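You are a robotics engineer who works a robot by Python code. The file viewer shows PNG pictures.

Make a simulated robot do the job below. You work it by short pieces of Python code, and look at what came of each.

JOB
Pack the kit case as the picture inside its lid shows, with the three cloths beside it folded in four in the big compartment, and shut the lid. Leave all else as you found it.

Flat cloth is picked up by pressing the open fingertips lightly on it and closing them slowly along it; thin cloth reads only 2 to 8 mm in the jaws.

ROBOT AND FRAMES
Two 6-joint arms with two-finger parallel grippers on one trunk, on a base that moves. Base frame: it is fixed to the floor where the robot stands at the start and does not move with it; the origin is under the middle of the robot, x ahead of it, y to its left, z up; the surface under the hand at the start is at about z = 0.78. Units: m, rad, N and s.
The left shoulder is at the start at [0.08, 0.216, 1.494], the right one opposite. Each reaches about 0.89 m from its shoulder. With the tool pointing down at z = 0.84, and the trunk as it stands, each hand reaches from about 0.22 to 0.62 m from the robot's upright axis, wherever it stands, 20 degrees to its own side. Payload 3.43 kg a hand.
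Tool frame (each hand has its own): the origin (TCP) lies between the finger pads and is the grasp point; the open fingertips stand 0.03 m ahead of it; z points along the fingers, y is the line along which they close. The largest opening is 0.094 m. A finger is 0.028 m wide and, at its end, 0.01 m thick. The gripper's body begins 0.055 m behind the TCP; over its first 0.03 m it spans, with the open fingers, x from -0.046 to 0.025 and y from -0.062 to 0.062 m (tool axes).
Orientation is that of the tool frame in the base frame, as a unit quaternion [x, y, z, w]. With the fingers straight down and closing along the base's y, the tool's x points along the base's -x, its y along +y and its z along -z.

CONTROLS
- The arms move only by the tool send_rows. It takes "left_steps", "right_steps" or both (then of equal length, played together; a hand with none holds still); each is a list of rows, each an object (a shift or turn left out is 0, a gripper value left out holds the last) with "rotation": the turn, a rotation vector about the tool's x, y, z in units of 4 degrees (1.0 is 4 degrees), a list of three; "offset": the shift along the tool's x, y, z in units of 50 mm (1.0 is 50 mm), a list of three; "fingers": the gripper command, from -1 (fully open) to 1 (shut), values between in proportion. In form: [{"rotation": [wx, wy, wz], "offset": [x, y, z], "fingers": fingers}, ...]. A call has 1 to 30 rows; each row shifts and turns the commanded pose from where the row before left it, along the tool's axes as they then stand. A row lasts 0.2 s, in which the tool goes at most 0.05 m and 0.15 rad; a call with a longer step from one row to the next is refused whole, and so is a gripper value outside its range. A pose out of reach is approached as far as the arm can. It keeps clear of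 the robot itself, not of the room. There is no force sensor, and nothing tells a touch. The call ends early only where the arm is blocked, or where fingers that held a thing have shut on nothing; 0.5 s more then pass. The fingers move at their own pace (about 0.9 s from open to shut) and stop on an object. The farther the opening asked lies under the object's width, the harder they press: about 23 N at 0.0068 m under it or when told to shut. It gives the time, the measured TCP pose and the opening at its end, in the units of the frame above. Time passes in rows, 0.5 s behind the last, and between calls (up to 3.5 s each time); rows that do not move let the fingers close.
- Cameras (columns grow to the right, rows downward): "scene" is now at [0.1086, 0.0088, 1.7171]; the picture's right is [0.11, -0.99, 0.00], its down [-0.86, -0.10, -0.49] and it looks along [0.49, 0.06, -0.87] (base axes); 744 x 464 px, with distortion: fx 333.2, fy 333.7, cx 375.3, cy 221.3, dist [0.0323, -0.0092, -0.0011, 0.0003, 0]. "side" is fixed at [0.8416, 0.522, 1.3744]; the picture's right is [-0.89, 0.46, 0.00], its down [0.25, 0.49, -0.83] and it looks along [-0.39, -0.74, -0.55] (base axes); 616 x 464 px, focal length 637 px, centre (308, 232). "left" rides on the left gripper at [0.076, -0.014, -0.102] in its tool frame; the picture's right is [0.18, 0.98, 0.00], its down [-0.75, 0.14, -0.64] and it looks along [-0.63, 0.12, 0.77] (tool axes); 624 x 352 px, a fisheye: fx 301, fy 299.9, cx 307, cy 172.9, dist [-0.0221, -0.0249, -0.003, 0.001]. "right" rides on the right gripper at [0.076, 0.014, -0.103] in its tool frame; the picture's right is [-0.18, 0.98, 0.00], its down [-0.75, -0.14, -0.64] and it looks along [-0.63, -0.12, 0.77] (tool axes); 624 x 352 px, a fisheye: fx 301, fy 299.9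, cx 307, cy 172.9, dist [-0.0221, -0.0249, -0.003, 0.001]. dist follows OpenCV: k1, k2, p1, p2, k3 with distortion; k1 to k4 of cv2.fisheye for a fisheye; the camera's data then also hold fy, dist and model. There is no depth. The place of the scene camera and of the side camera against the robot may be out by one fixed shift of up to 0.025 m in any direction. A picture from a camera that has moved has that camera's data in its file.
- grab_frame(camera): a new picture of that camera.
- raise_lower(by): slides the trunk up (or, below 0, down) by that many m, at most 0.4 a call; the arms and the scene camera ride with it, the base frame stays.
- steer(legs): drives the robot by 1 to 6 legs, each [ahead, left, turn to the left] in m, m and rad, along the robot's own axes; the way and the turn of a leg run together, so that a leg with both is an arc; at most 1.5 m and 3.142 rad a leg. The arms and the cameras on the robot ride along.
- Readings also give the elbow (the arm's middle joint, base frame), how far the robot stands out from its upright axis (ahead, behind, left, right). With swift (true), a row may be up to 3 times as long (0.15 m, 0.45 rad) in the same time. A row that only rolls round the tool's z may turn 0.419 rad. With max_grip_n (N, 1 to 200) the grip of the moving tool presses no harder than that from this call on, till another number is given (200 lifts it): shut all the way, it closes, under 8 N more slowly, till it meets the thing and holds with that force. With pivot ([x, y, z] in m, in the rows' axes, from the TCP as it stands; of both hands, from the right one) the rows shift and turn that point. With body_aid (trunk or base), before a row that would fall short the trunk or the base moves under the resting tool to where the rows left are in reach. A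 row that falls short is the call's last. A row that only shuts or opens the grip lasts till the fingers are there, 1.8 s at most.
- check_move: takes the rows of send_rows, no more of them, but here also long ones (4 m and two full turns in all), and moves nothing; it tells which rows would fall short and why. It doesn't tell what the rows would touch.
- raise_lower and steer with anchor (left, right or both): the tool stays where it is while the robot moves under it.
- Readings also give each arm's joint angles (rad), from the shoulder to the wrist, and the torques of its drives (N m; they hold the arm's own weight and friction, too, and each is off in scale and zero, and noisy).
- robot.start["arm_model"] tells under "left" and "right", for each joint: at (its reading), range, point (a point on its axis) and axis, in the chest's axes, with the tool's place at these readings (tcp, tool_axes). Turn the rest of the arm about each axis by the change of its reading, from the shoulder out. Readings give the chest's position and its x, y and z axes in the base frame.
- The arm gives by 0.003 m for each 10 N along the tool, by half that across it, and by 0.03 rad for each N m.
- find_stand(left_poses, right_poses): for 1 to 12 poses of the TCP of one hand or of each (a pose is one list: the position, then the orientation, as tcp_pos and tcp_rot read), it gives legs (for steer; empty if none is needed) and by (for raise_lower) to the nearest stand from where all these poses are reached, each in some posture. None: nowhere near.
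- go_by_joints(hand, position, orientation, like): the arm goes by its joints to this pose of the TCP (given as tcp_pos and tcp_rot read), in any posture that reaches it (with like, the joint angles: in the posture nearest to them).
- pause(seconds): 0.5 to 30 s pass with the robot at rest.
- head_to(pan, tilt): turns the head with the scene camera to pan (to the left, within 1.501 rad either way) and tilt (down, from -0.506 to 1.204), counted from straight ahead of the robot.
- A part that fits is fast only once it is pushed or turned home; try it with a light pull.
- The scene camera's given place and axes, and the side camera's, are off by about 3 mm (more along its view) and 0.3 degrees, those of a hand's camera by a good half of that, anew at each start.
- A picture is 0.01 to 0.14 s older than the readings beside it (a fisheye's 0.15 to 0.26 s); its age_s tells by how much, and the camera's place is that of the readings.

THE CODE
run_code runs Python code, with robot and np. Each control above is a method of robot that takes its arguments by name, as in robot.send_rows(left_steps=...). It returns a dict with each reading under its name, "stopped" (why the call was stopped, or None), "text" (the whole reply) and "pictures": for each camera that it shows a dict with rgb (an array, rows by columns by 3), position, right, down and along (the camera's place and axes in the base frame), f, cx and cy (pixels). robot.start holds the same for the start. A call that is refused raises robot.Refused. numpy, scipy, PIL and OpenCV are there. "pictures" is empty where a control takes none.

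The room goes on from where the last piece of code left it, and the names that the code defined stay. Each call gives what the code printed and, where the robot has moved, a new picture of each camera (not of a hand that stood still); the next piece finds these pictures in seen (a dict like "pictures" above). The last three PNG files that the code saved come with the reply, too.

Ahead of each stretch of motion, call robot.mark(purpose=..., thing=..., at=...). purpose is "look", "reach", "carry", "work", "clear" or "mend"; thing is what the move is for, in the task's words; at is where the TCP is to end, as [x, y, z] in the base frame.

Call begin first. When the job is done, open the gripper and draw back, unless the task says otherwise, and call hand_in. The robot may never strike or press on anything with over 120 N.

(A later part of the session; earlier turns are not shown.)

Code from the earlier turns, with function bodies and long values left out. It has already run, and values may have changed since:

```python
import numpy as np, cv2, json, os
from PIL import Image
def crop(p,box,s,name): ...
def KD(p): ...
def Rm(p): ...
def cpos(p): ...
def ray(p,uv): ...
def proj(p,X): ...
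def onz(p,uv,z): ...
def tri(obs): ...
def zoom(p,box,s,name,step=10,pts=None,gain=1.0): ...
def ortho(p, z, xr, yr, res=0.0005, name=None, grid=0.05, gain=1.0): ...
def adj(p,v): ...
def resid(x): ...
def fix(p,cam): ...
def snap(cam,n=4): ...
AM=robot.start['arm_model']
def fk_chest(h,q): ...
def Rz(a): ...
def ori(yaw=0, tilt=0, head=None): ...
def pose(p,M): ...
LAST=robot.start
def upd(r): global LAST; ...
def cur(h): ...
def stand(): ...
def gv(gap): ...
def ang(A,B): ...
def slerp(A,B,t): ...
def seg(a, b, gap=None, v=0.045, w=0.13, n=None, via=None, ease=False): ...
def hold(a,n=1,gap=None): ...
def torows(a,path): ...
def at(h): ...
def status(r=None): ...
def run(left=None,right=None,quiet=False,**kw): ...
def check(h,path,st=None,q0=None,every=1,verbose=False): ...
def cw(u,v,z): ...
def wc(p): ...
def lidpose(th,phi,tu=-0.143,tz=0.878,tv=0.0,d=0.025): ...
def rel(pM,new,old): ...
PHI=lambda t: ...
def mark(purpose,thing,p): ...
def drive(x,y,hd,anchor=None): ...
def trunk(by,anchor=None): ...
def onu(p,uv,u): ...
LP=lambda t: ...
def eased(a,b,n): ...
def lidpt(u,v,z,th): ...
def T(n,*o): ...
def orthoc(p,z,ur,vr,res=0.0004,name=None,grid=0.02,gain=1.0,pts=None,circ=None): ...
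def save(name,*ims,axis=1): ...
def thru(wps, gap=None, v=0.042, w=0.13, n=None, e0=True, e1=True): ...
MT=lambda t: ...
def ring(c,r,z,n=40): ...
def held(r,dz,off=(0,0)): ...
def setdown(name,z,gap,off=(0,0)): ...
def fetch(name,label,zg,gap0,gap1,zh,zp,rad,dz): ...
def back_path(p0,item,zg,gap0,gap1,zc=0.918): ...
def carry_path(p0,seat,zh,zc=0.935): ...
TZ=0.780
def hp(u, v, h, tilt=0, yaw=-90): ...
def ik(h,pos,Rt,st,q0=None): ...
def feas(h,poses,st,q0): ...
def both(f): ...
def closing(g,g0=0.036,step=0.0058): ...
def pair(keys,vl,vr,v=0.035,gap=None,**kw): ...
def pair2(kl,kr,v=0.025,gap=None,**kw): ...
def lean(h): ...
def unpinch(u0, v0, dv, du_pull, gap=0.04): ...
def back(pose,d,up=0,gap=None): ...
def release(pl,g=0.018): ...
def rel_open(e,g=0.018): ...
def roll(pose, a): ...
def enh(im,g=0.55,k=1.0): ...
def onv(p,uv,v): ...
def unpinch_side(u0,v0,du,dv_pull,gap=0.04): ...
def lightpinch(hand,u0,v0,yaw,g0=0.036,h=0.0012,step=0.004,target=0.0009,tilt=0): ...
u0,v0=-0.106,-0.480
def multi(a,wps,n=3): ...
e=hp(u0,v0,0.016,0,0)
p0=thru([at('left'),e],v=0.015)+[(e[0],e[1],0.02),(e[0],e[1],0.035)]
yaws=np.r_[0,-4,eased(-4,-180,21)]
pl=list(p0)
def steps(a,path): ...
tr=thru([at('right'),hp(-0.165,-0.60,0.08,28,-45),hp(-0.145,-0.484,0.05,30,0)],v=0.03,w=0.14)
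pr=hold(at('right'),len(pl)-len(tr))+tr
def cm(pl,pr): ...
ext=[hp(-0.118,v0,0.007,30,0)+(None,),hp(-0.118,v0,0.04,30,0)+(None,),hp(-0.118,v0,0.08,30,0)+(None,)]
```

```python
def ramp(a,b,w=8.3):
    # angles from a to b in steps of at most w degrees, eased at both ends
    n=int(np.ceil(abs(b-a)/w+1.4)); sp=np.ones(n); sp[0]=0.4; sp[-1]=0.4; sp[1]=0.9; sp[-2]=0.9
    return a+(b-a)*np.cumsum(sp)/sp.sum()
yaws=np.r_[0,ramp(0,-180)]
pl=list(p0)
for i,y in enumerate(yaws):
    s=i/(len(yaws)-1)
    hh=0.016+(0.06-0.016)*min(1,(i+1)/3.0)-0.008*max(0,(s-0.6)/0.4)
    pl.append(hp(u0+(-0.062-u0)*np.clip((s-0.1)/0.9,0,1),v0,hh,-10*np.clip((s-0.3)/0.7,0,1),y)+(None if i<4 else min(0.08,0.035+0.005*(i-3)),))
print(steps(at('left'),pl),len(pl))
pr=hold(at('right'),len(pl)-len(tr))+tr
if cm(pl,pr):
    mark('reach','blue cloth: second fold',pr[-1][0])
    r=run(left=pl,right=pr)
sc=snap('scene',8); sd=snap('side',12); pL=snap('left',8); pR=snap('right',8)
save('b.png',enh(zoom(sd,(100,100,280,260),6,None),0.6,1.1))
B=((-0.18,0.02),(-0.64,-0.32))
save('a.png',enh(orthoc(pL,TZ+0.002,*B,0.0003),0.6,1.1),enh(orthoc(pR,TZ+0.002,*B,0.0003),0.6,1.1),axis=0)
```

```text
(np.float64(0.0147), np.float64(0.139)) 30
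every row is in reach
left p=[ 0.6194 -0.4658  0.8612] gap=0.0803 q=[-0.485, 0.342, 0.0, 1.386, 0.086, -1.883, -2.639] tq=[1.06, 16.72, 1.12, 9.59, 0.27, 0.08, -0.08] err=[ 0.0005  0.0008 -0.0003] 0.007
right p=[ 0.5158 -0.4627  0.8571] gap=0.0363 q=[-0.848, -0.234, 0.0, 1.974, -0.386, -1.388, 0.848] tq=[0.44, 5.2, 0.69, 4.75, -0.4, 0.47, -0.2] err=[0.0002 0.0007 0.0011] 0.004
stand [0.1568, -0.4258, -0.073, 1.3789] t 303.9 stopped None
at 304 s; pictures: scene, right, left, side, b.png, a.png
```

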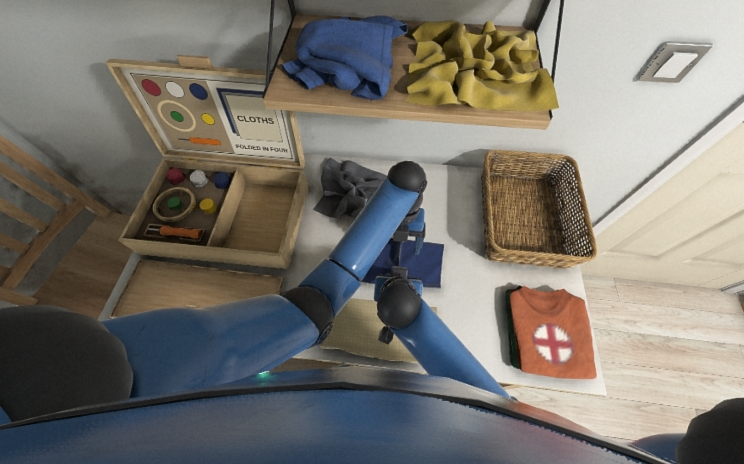

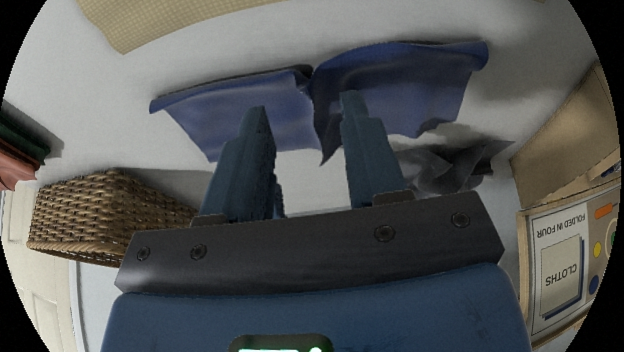

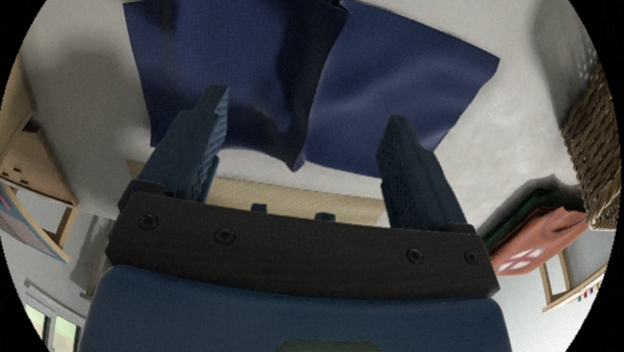

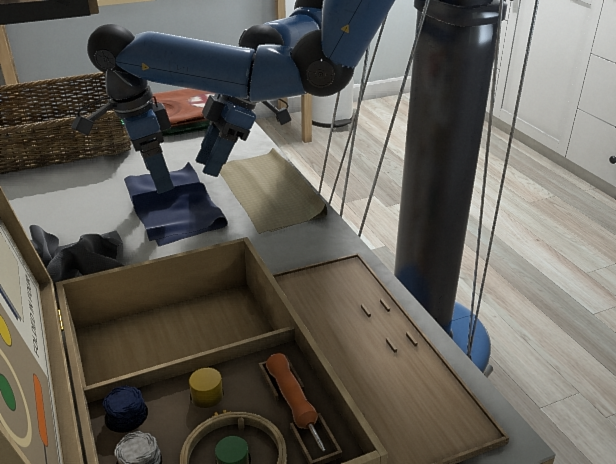

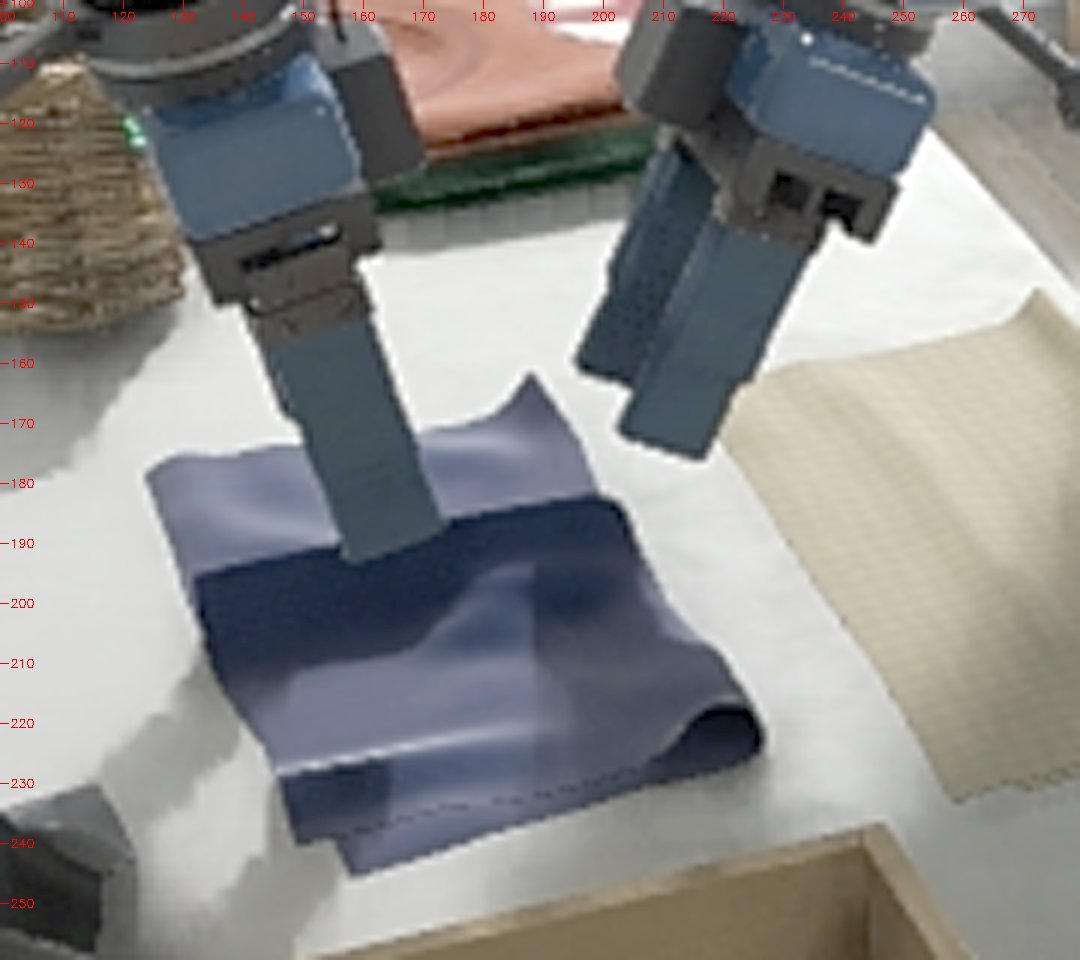

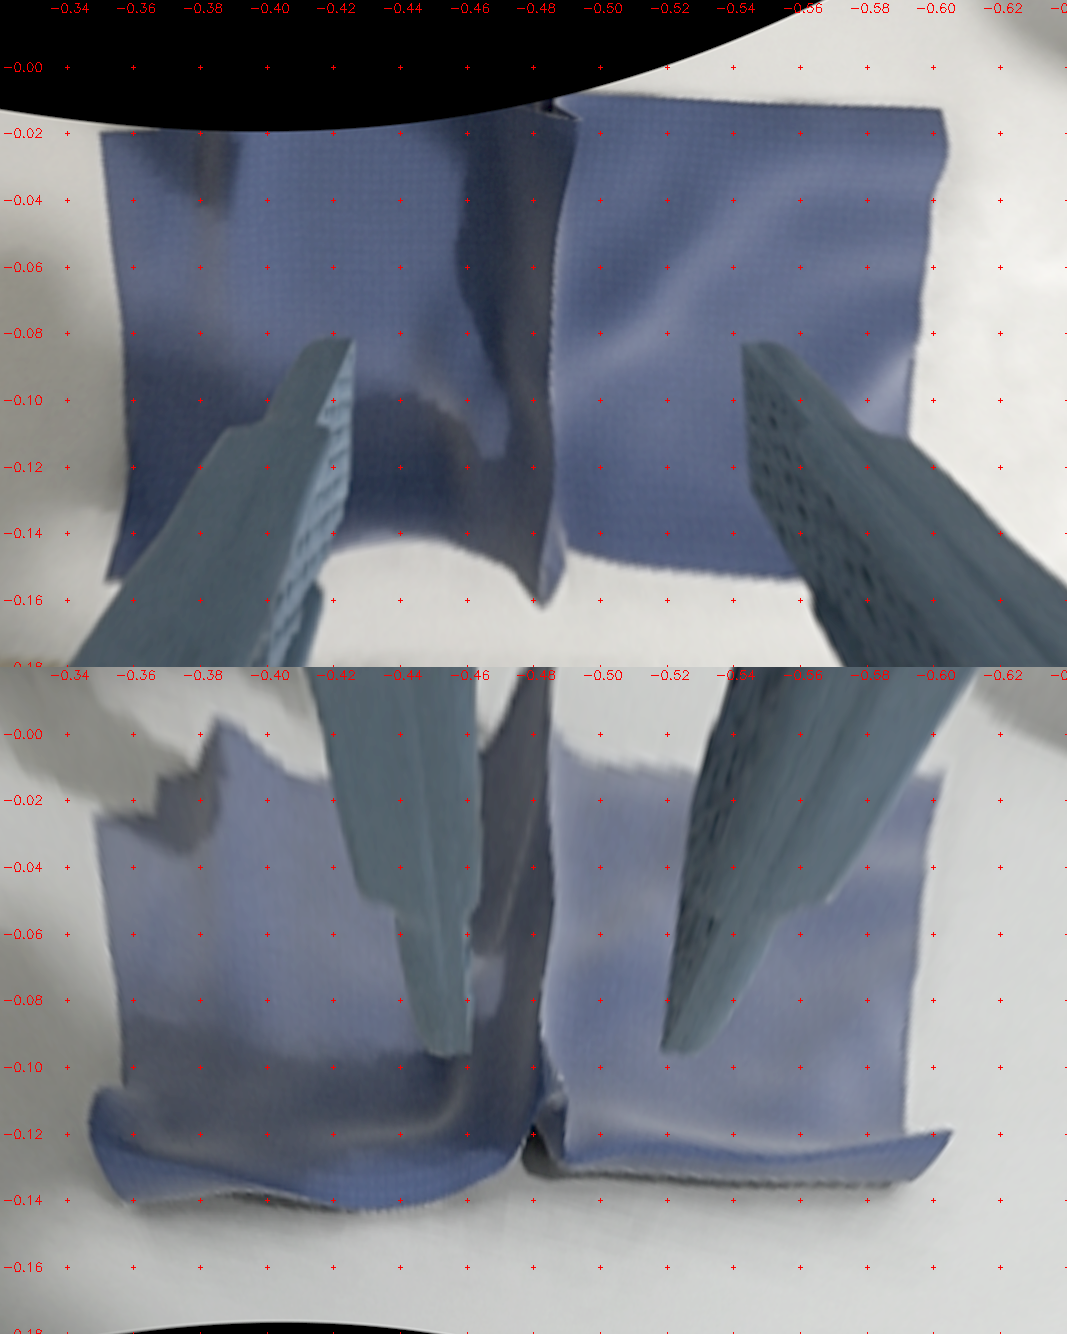

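```python
v0=-0.482
g=hp(-0.113,v0,0.010,30,0)
pr=thru([at('right'),hp(-0.123,v0,0.028,30,0),g],v=0.018)+[(g[0],g[1],x) for x in (0.028,0.02,0.012,0.0)]
mark('reach','blue cloth: middle of the folded edge',g[0])
if cm(hold(at('left'),len(pr)),pr):
    r=run(right=pr)
    if LAST['right_finger_gap']>0.0016:
        pr=thru([at('right'),hp(-0.113,v0,0.062,30,0)],v=0.014)
        mark('work','blue cloth: second fold',pr[-1][0])
        if cm(hold(at('left'),len(pr)),pr): r=run(right=pr)
sc=snap('scene',8); sd=snap('side',12); pL=snap('left',8); pR=snap('right',8)
save('b.png',enh(zoom(sd,(100,100,280,260),6,None),0.55,1.15))
save('a.png',enh(zoom(pL,(80,0,540,240),2,None,step=20),0.55,1.15),enh(zoom(pR,(80,0,540,240),2,None,step=20),0.55,1.15),axis=0)
```

```text
every row is in reach
left p=[ 0.6192 -0.4657  0.8613] gap=0.0803 q=[-0.485, 0.342, 0.0, 1.386, 0.086, -1.883, -2.637] tq=[0.74, 16.13, 0.78, 10.27, 0.24, 0.02, -0.08] err=[ 0.0003  0.0009 -0.0002] 0.003
right p=[ 0.5473 -0.4638  0.8175] gap=0.0044 q=[-0.773, -0.168, 0.0, 1.792, -0.375, -1.255, 0.819] tq=[0.66, 5.71, 0.68, 4.24, -0.31, 0.28, -0.15] err=[-0.0004 -0.0002  0.0015] 0.003
stand [0.1568, -0.4258, -0.073, 1.3789] t 307.7 stopped None
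every row is in reach
left p=[ 0.6193 -0.4657  0.8613] gap=0.0803 q=[-0.485, 0.342, 0.0, 1.388, 0.086, -1.883, -2.637] tq=[0.52, 16.47, 0.46, 10.06, 0.25, -0.09, -0.09] err=[ 0.0004  0.0009 -0.0002] 0.003
right p=[ 0.5474 -0.4637  0.869 ] gap=0.0030 q=[-0.773, -0.166, 0.0, 1.951, -0.36, -1.407, 0.759] tq=[0.26, 6.67, 0.86, 4.9, -0.54, 0.41, -0.15] err=[-0.0003 -0.0001  0.001 ] 0.004
stand [0.1568, -0.4258, -0.073, 1.3789] t 309.1 stopped None
at 309 s; pictures: scene, right, side, b.png, a.png
```

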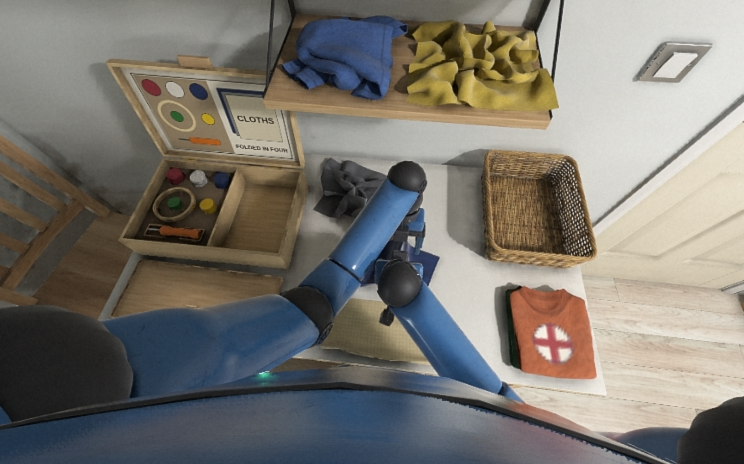

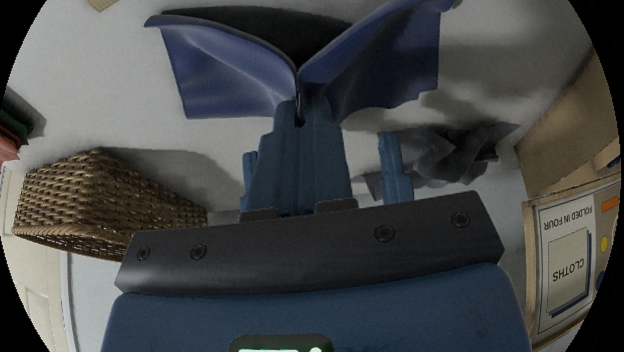

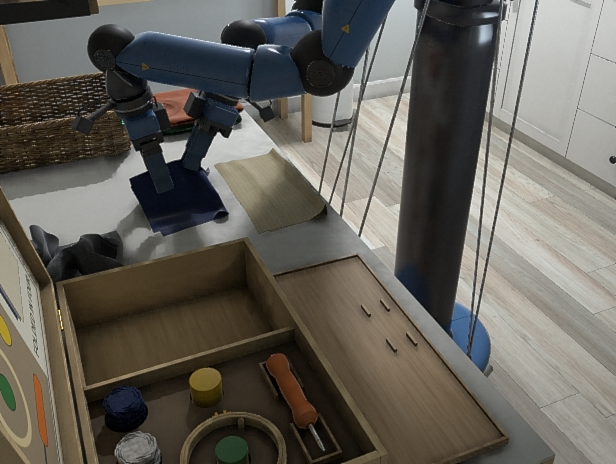

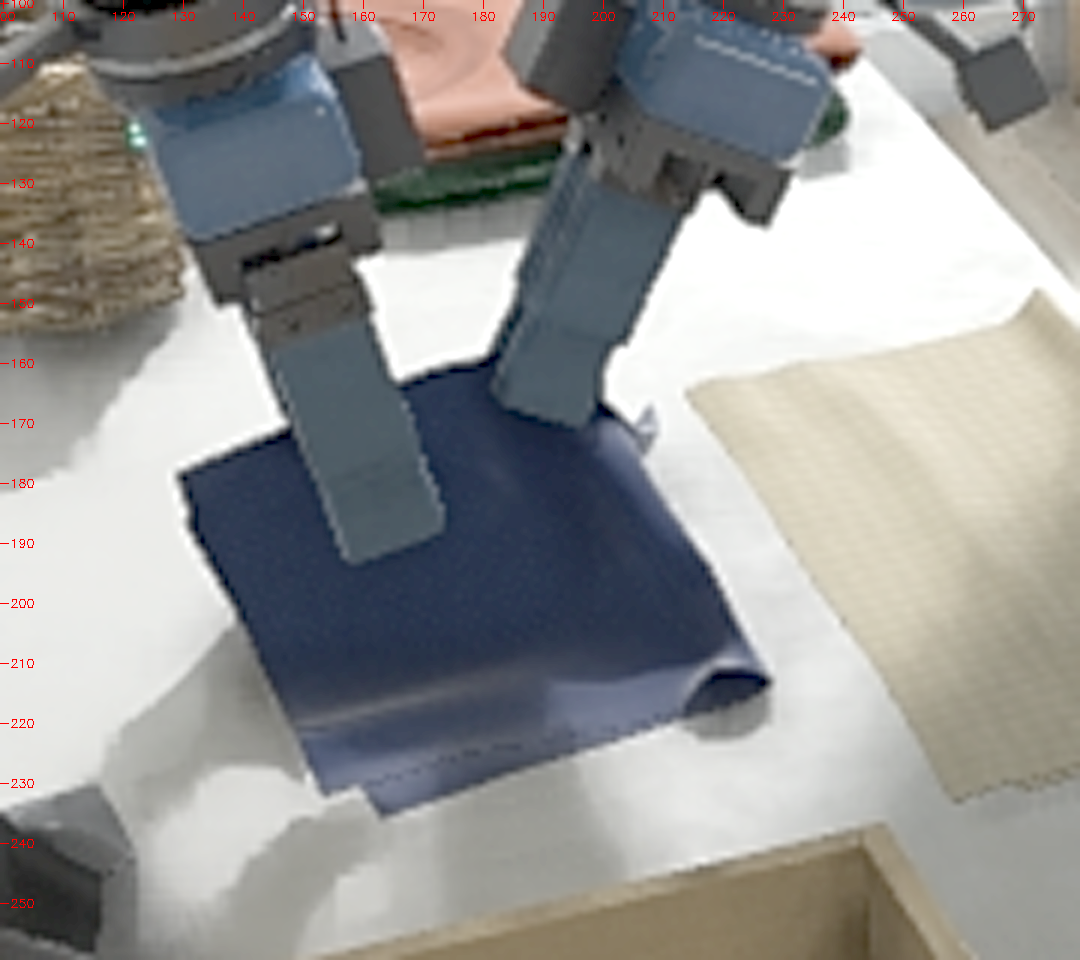

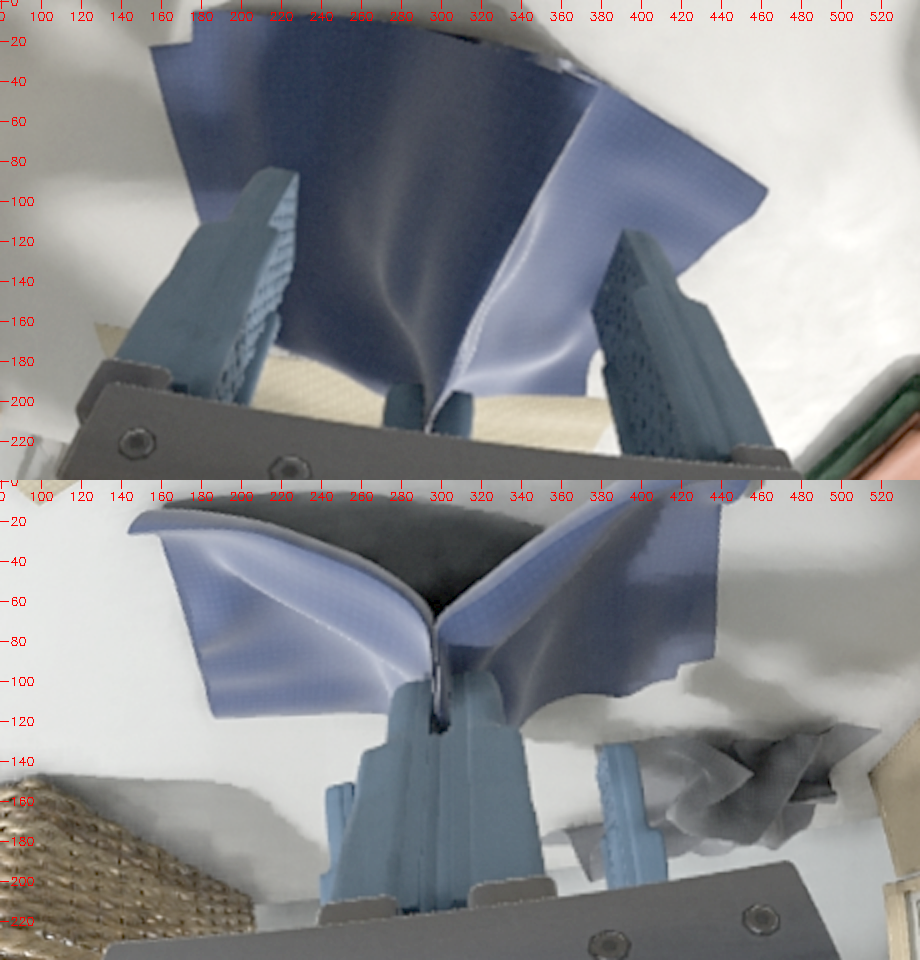

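```python
T('outer far',(sd,(129.3,178)),(pL,(378,42)))
T('inner far',(sd,(131,185)),(pL,(362,32)))
for uv in ((166,163.5),(147.5,171),(181,158.5)): print(uv,onv(sd,uv,-0.485))
# crest points seen by the left camera, on the sloping plane through the two ends
Image.fromarray(enh(zoom(pL,(300,0,420,90),8,None,step=10),0.5,1.2)).save('a.png')
```

```text
outer far [ 0.661  -0.4903  0.831 ] [-0.0131 -0.5007  0.831 ] [[-1.0, 0.6], [-0.4, 4.3]]
inner far [ 0.6607 -0.4845  0.8203] [-0.0138 -0.495   0.8203] [[-0.7, 0.4], [-0.3, 2.9]]
(166, 163.5) [-0.0784 -0.485   0.8543]
(147.5, 171) [-0.0453 -0.485   0.8467]
(181, 158.5) [-0.1052 -0.485   0.8584]
at 309 s; pictures: a.png
```

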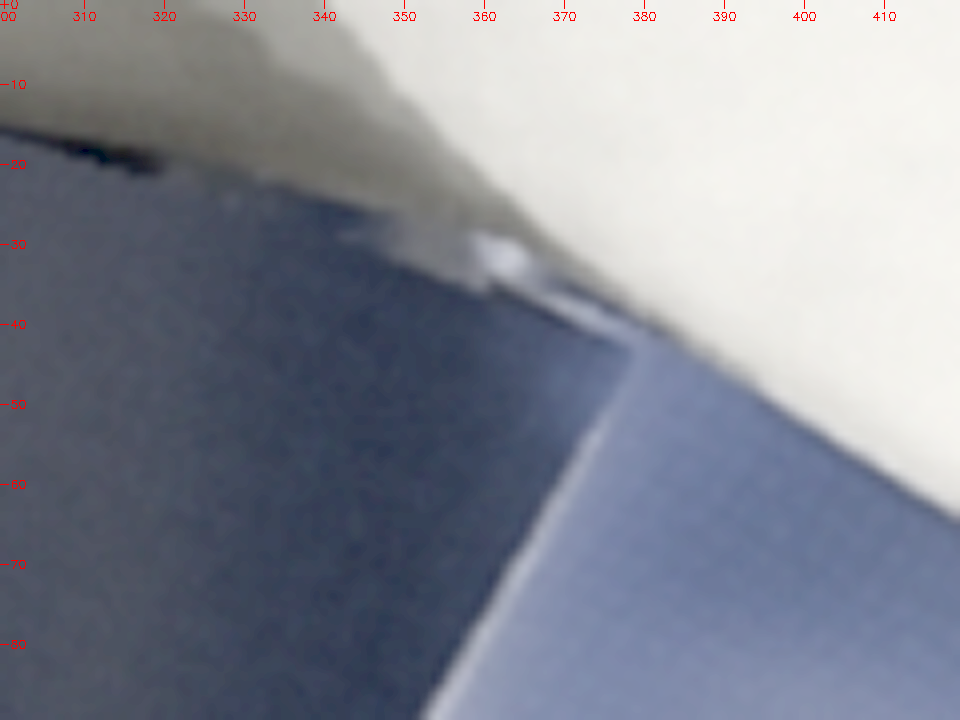

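```python
g=hp(-0.074,-0.486,0.038,-15,-184)
t=thru([at('left'),g],v=0.01); n=len(t)
gs=np.linspace(0.08,0.045,n+1)[1:]
pl=[(p,M,x) for (p,M,_),x in zip(t,gs)]+[(g[0],g[1],x) for x in (0.036,0.027,0.019,0.012,0.0)]
check('left',pl)
mark('work','blue cloth: clamp the second fold',g[0])
if cm(pl,hold(at('right'),len(pl))): r=run(left=pl)
sc=snap('scene',8); sd=snap('side',12); pL=snap('left',8); pR=snap('right',8)
save('b.png',enh(zoom(sd,(100,100,280,260),6,None),0.55,1.15))
save('a.png',enh(zoom(pL,(80,0,540,240),2,None,step=20),0.55,1.15),enh(zoom(pR,(80,0,540,240),2,None,step=20),0.55,1.15),axis=0)
```

```text
left rows 9 worst 0.0000 qmin [-0.49  0.35  0.    1.29  0.1  -1.89 -2.69] qmax [-0.49  0.37  0.    1.37  0.13 -1.88 -2.64] elbow zmin 1.05 max dq 0.03
every row is in reach
left p=[ 0.6091 -0.4716  0.8469] gap=0.0067 q=[-0.49, 0.37, 0.0, 1.288, 0.126, -1.887, -2.695] tq=[0.24, 16.12, 0.25, 10.31, 0.36, -0.01, -0.03] err=[ 0.0001  0.0003 -0.0001] 0.004
right p=[ 0.5474 -0.4637  0.8688] gap=0.0030 q=[-0.775, -0.166, 0.0, 1.95, -0.361, -1.407, 0.761] tq=[0.59, 6.39, 0.86, 4.89, -0.42, 0.53, -0.14] err=[-0.0003 -0.0001  0.0008] 0.004
stand [0.1567, -0.4258, -0.073, 1.379] t 312.4 stopped None
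at 315 s; pictures: scene, left, side, b.png, a.png
```

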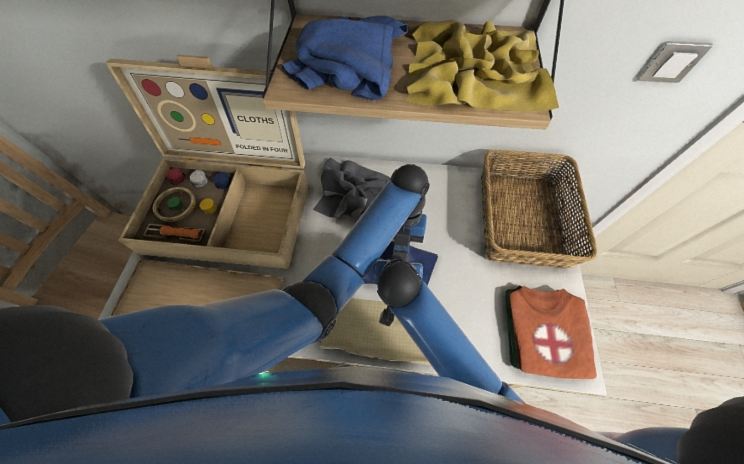

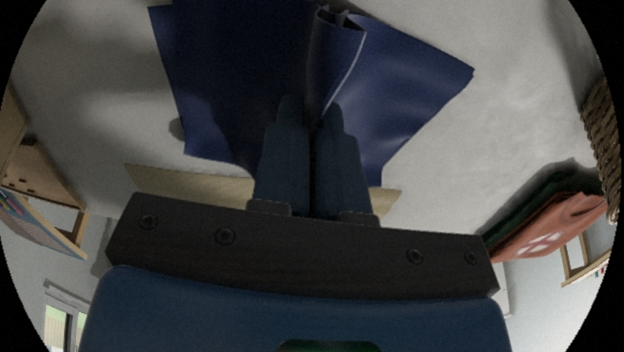

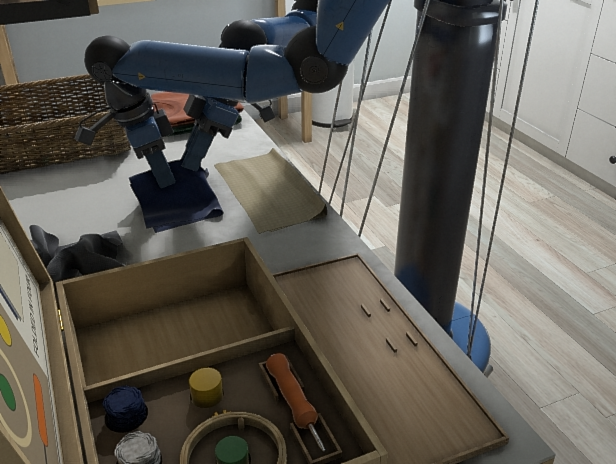

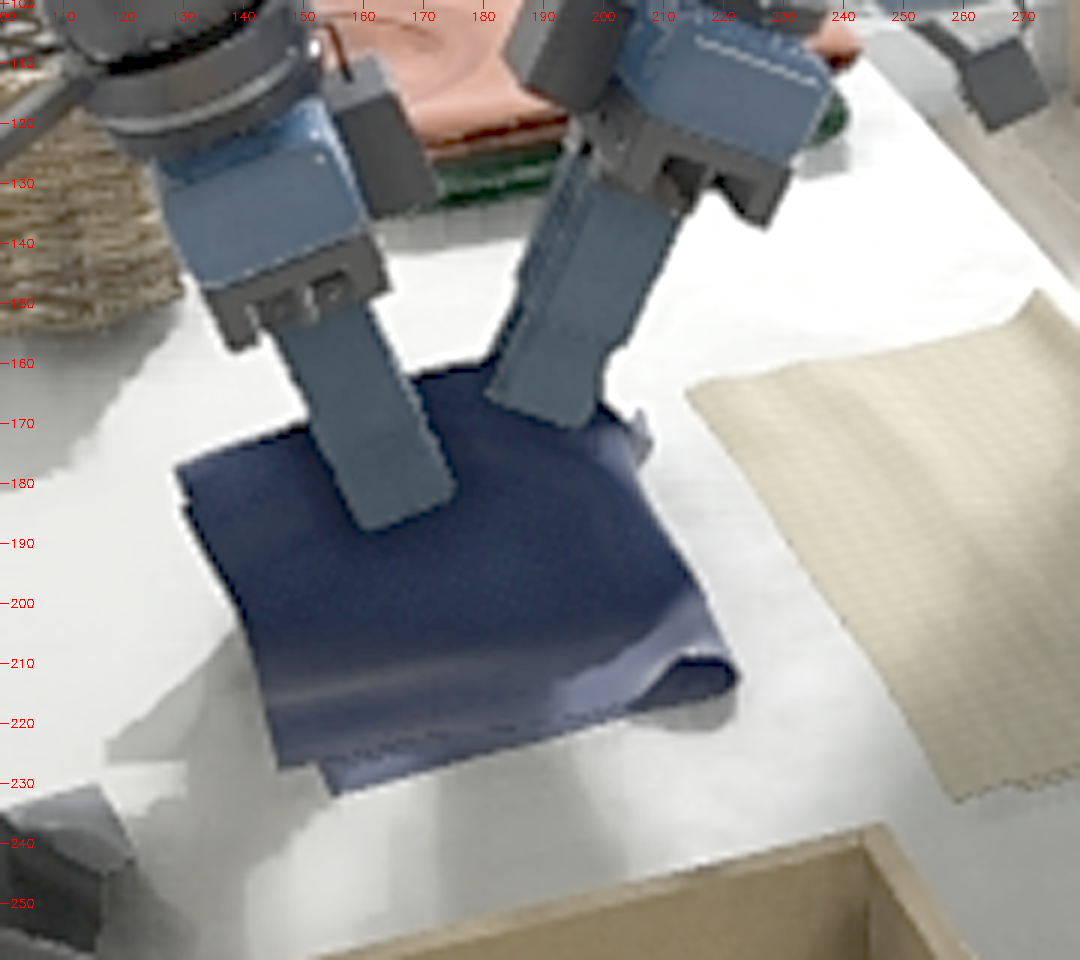

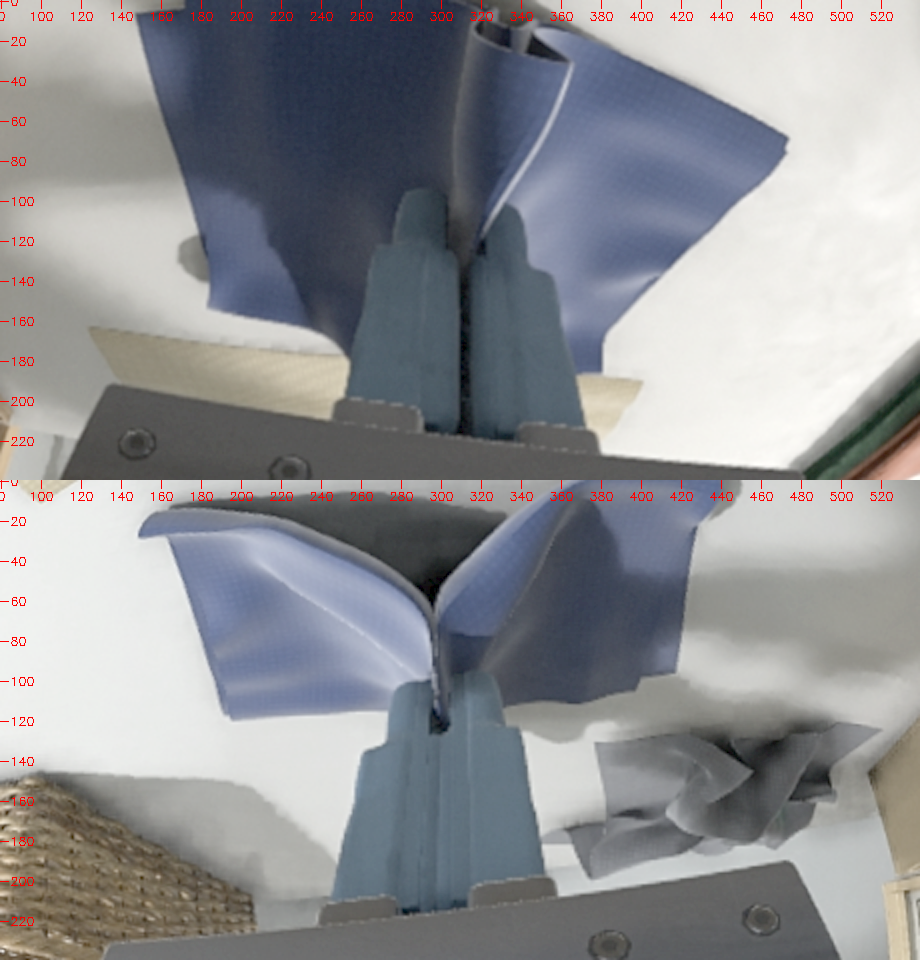

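```python
eR=at('right')
pr=[(eR[0],eR[1],0.02),(eR[0],eR[1],0.03)]+thru([eR,back(eR,0.04,0.0)[:2],hp(-0.17,-0.56,0.105,30,-25),hp(-0.15,-0.65,0.09,24,-80)],v=0.035,w=0.14)
tl=thru([at('left'),hp(-0.076,-0.485,0.058,-8,-183),hp(-0.078,-0.484,0.078,0,-182)],v=0.01,w=0.06)
pl=hold(at('left'),len(pr)-len(tl))+tl
print(len(pr),len(tl)); check('left',pl); check('right',pr)
mark('work','blue cloth: second fold',pl[-1][0])
if cm(pl,pr): r=run(left=pl,right=pr)
sc=snap('scene',8); sd=snap('side',12); pL=snap('left',8); pR=snap('right',8)
save('b.png',enh(zoom(sd,(100,100,280,260),6,None),0.55,1.15))
save('a.png',enh(zoom(pL,(160,0,500,200),3,None,step=20),0.55,1.15))
```

```text
15 6
left rows 15 worst 0.0000 qmin [-0.56  0.22  0.    1.29  0.   -1.89 -2.69] qmax [-0.49  0.37  0.    1.66  0.13 -1.88 -2.62] elbow zmin 1.03 max dq 0.08
right rows 15 worst 0.0000 qmin [-0.84 -0.48  0.    1.95 -0.38 -1.53  0.76] qmax [-0.19 -0.17  0.    2.32 -0.08 -1.4   1.58] elbow zmin 1.02 max dq 0.11
every row is in reach
left p=[ 0.5978 -0.4687  0.8879] gap=0.0067 q=[-0.559, 0.215, 0.0, 1.662, -0.002, -1.873, -2.616] tq=[1.04, 13.71, 0.86, 10.54, 0.19, 0.21, -0.09] err=[ 0.0004  0.0004 -0.0001] 0.006
right p=[ 0.5023 -0.6288  0.8981] gap=0.0300 q=[-0.187, -0.419, 0.0, 2.274, -0.072, -1.45, 1.571] tq=[1.1, 1.76, 0.72, 5.15, -0.04, 0.55, -0.19] err=[0.0004 0.     0.0007] 0.009
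stand [0.1568, -0.4258, -0.073, 1.3789] t 319.4 stopped None
at 321 s; pictures: scene, right, left, side, b.png, a.png
```

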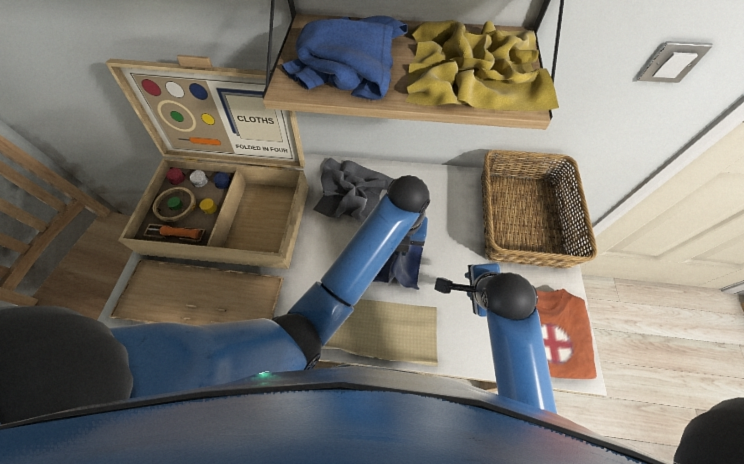

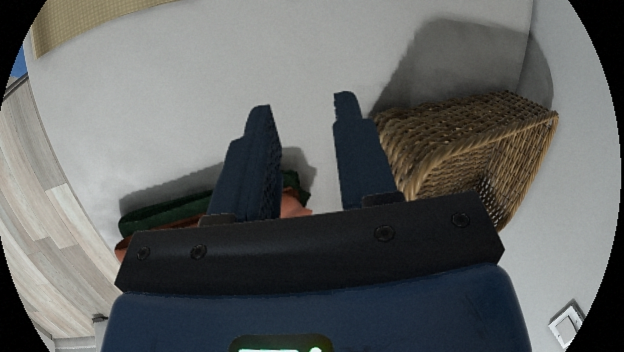

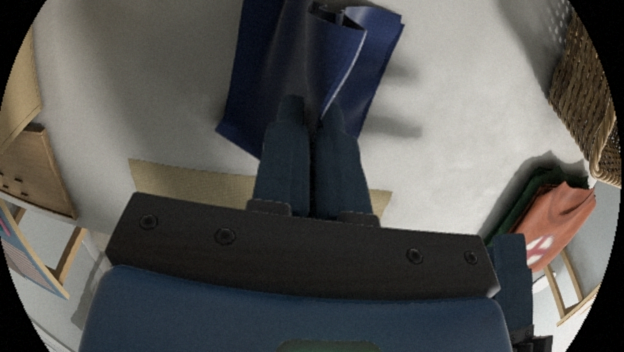

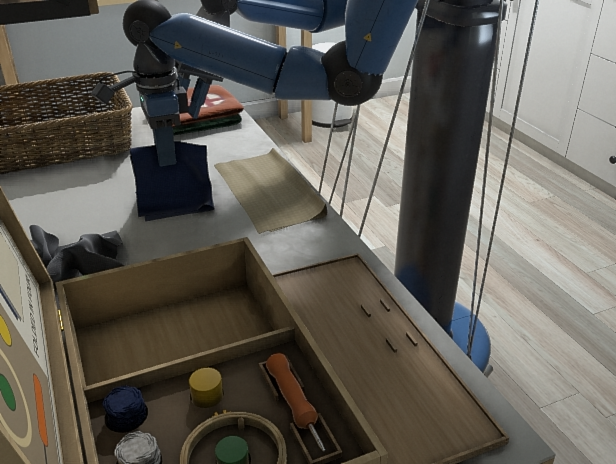

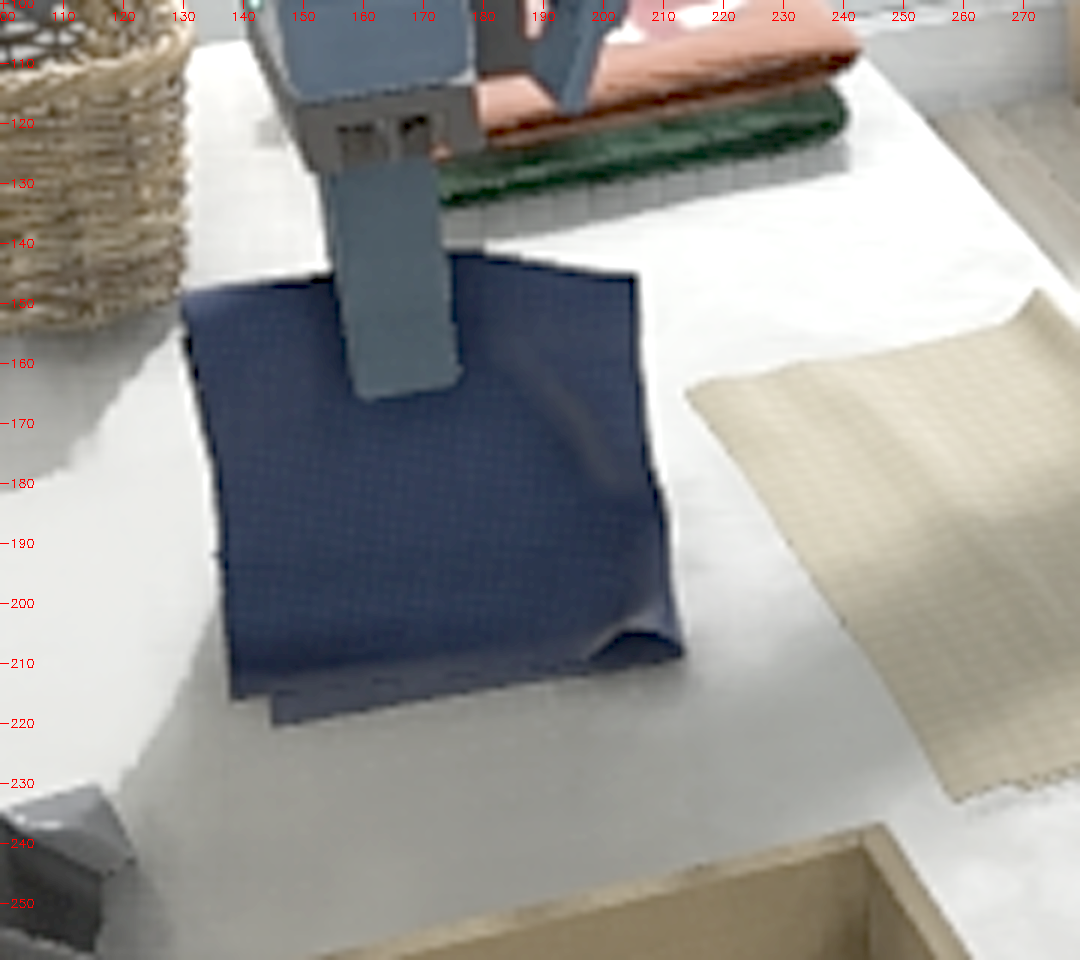

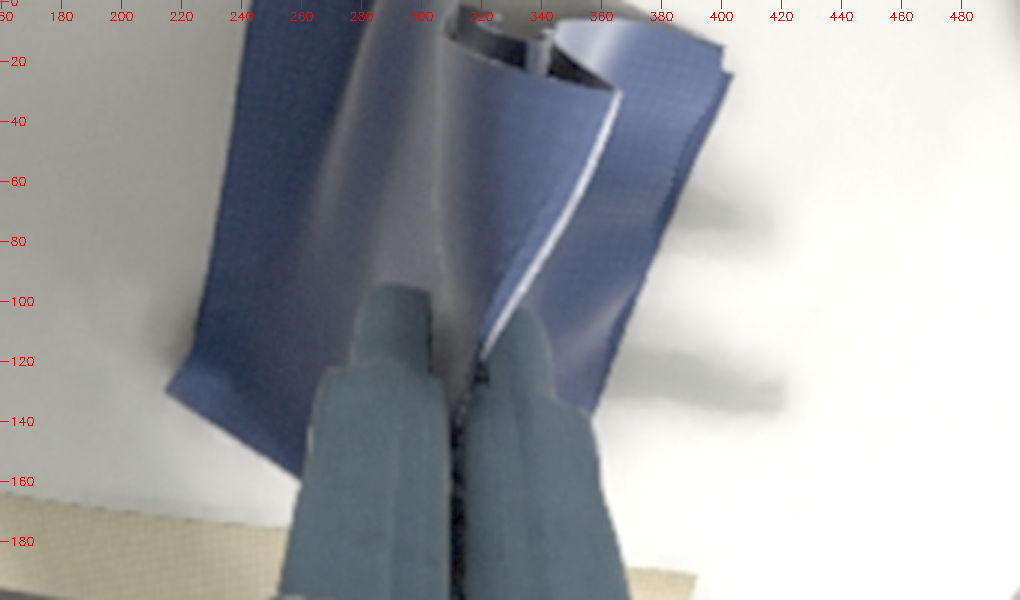

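```python
FL=0.009  # compartment floor above the table
vg=-0.0925
wp=[at('left'),hp(-0.08,-0.478,0.125,7,-180),hp(-0.085,-0.40,0.185,16,-160),hp(-0.07,-0.26,0.205,20,-125),hp(-0.02,-0.125,0.205,20,-96),hp(0.04,vg,0.175,20,-90),hp(0.078,vg,FL+0.118,20,-90)]
pl=thru(wp,v=0.036,w=0.12)
check('left',pl)
mark('carry','blue cloth',pl[-1][0])
if cm(pl,hold(at('right'),len(pl))): r=run(left=pl)
sc=snap('scene',8); sd=snap('side',12); pL=snap('left',8)
save('b.png',enh(zoom(sd,(30,130,330,420),4,None),0.55,1.15))
save('a.png',enh(zoom(pL,(100,0,520,220),3,None,step=20),0.55,1.15))
```

```text
left rows 20 worst 0.0000 qmin [-0.59 -0.02  0.    1.59 -0.14 -2.   -2.6 ] qmax [ 0.4   0.34  0.    2.34  0.14 -1.6  -1.9 ] elbow zmin 1.02 max dq 0.14
every row is in reach
left p=[ 0.7705 -0.0882  0.9356] gap=0.0067 q=[0.361, 0.347, 0.0, 1.585, 0.12, -1.604, -1.906] tq=[0.5, 16.24, 0.75, 11.05, 0.31, 0.76, -0.16] err=[0.0004 0.0005 0.0004] 0.003
right p=[ 0.5019 -0.6289  0.8982] gap=0.0300 q=[-0.187, -0.421, 0.0, 2.274, -0.073, -1.449, 1.569] tq=[0.69, 2.4, 0.65, 5.03, -0.08, 0.48, -0.14] err=[ 0.     -0.0001  0.0008] 0.008
stand [0.1568, -0.4258, -0.073, 1.379] t 325.1 stopped None
at 326 s; pictures: scene, left, side, b.png, a.png
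```

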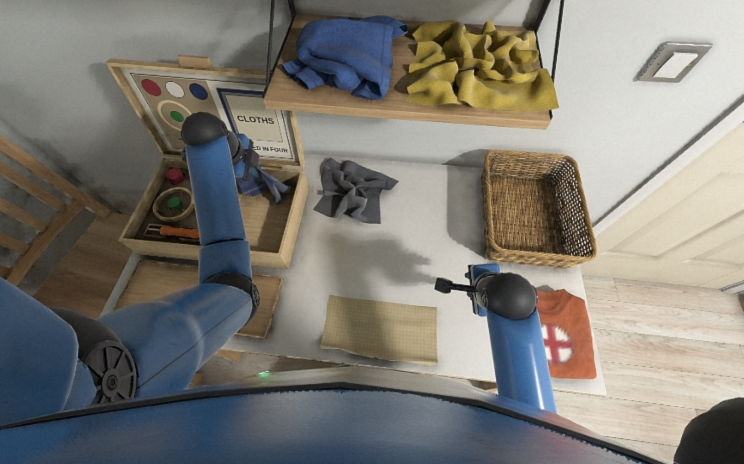

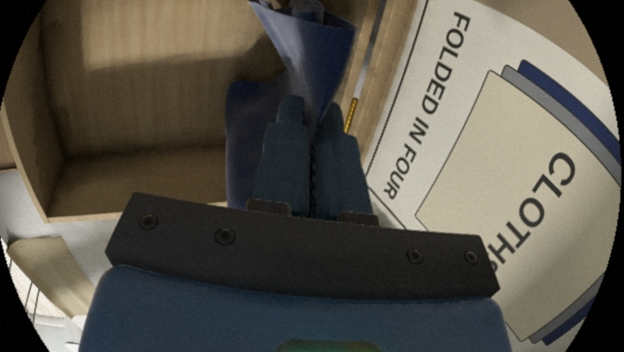

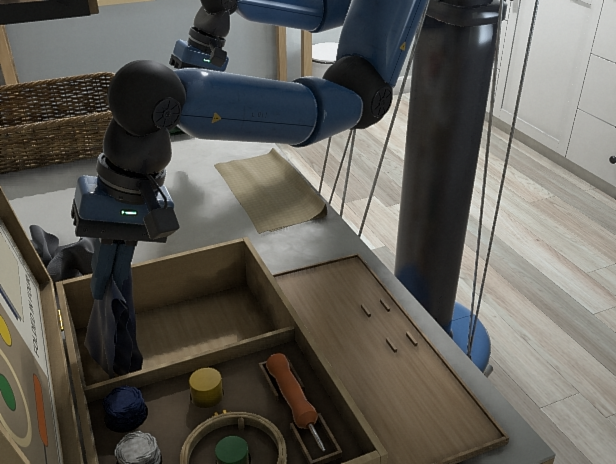

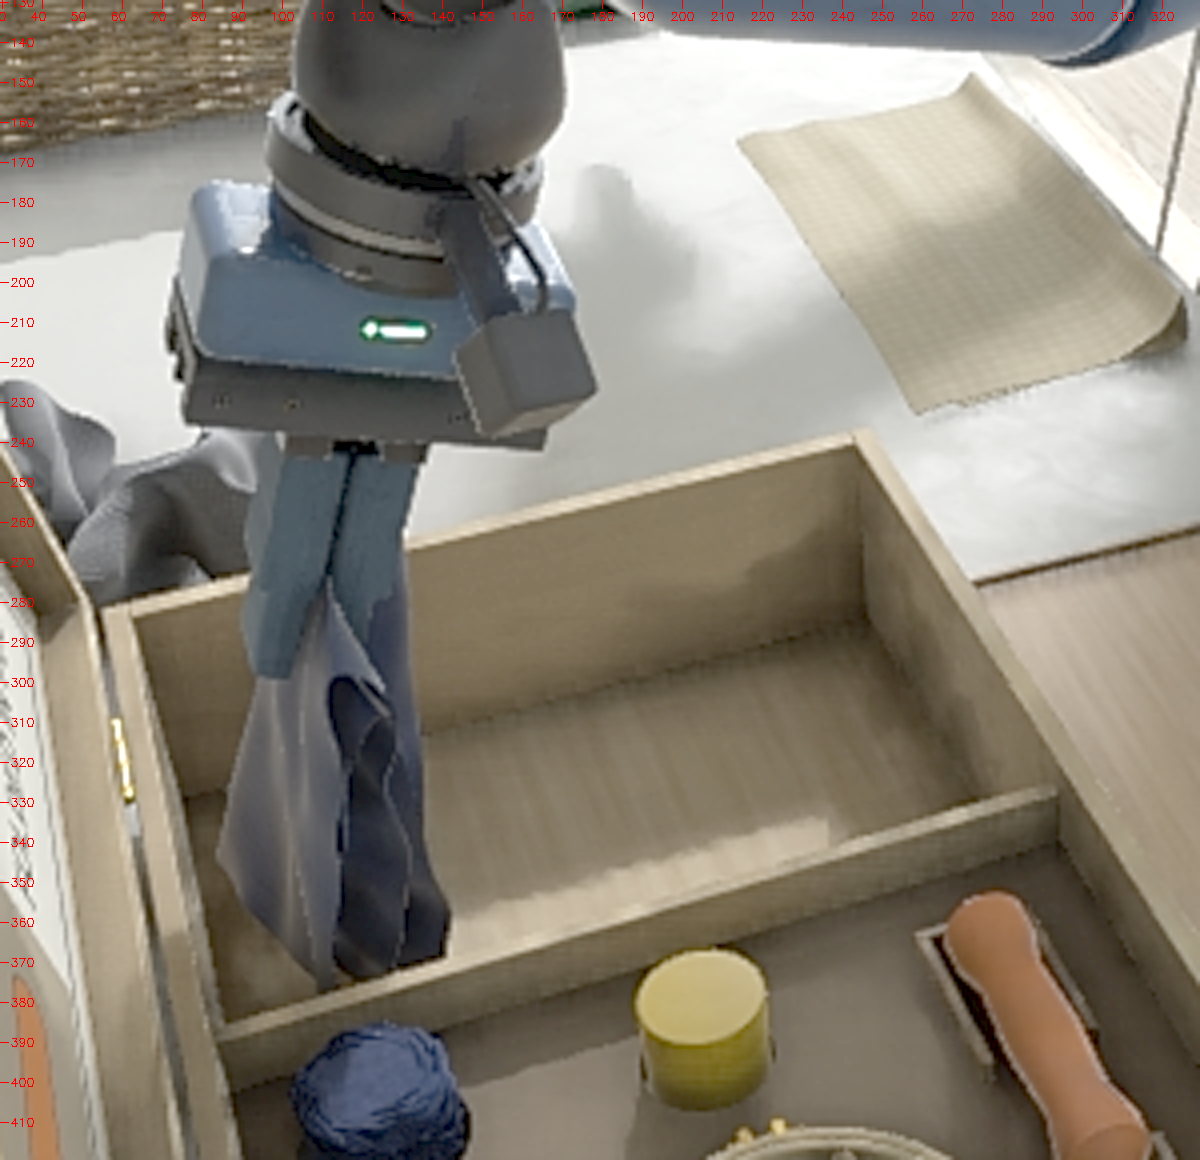

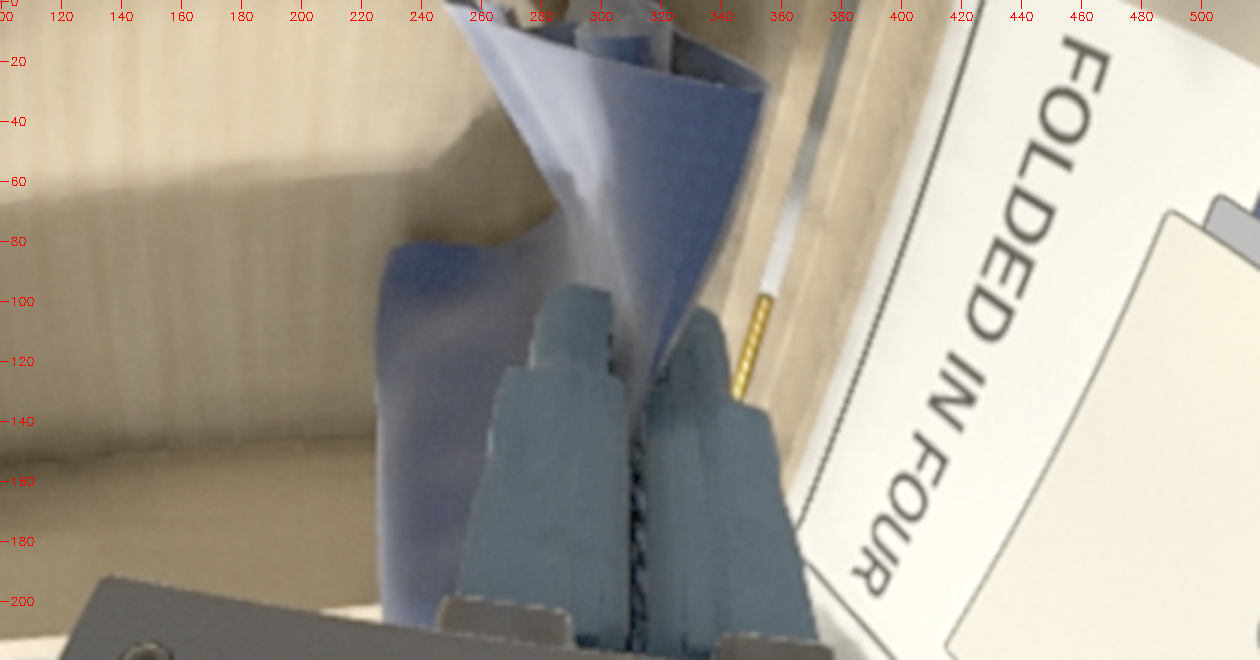

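```python
Image.fromarray(enh(zoom(sc,(220,130,320,230),10,None),0.6,1.2)).save('c.png')
for uv in ((111,376),(124,374),(141,368),(85,343)): print(uv,[onv(sd,uv,v).round(3) for v in (-0.05,-0.08)])
```

```text
(111, 376) [array([ 0.09 , -0.05 ,  0.822]), array([ 0.09 , -0.08 ,  0.793])]
(124, 374) [array([ 0.076, -0.05 ,  0.819]), array([ 0.075, -0.08 ,  0.79 ])]
(141, 368) [array([ 0.056, -0.05 ,  0.821]), array([ 0.054, -0.08 ,  0.792])]
(85, 343) [array([ 0.108, -0.05 ,  0.88 ]), array([ 0.109, -0.08 ,  0.854])]
at 326 s; pictures: c.png
```

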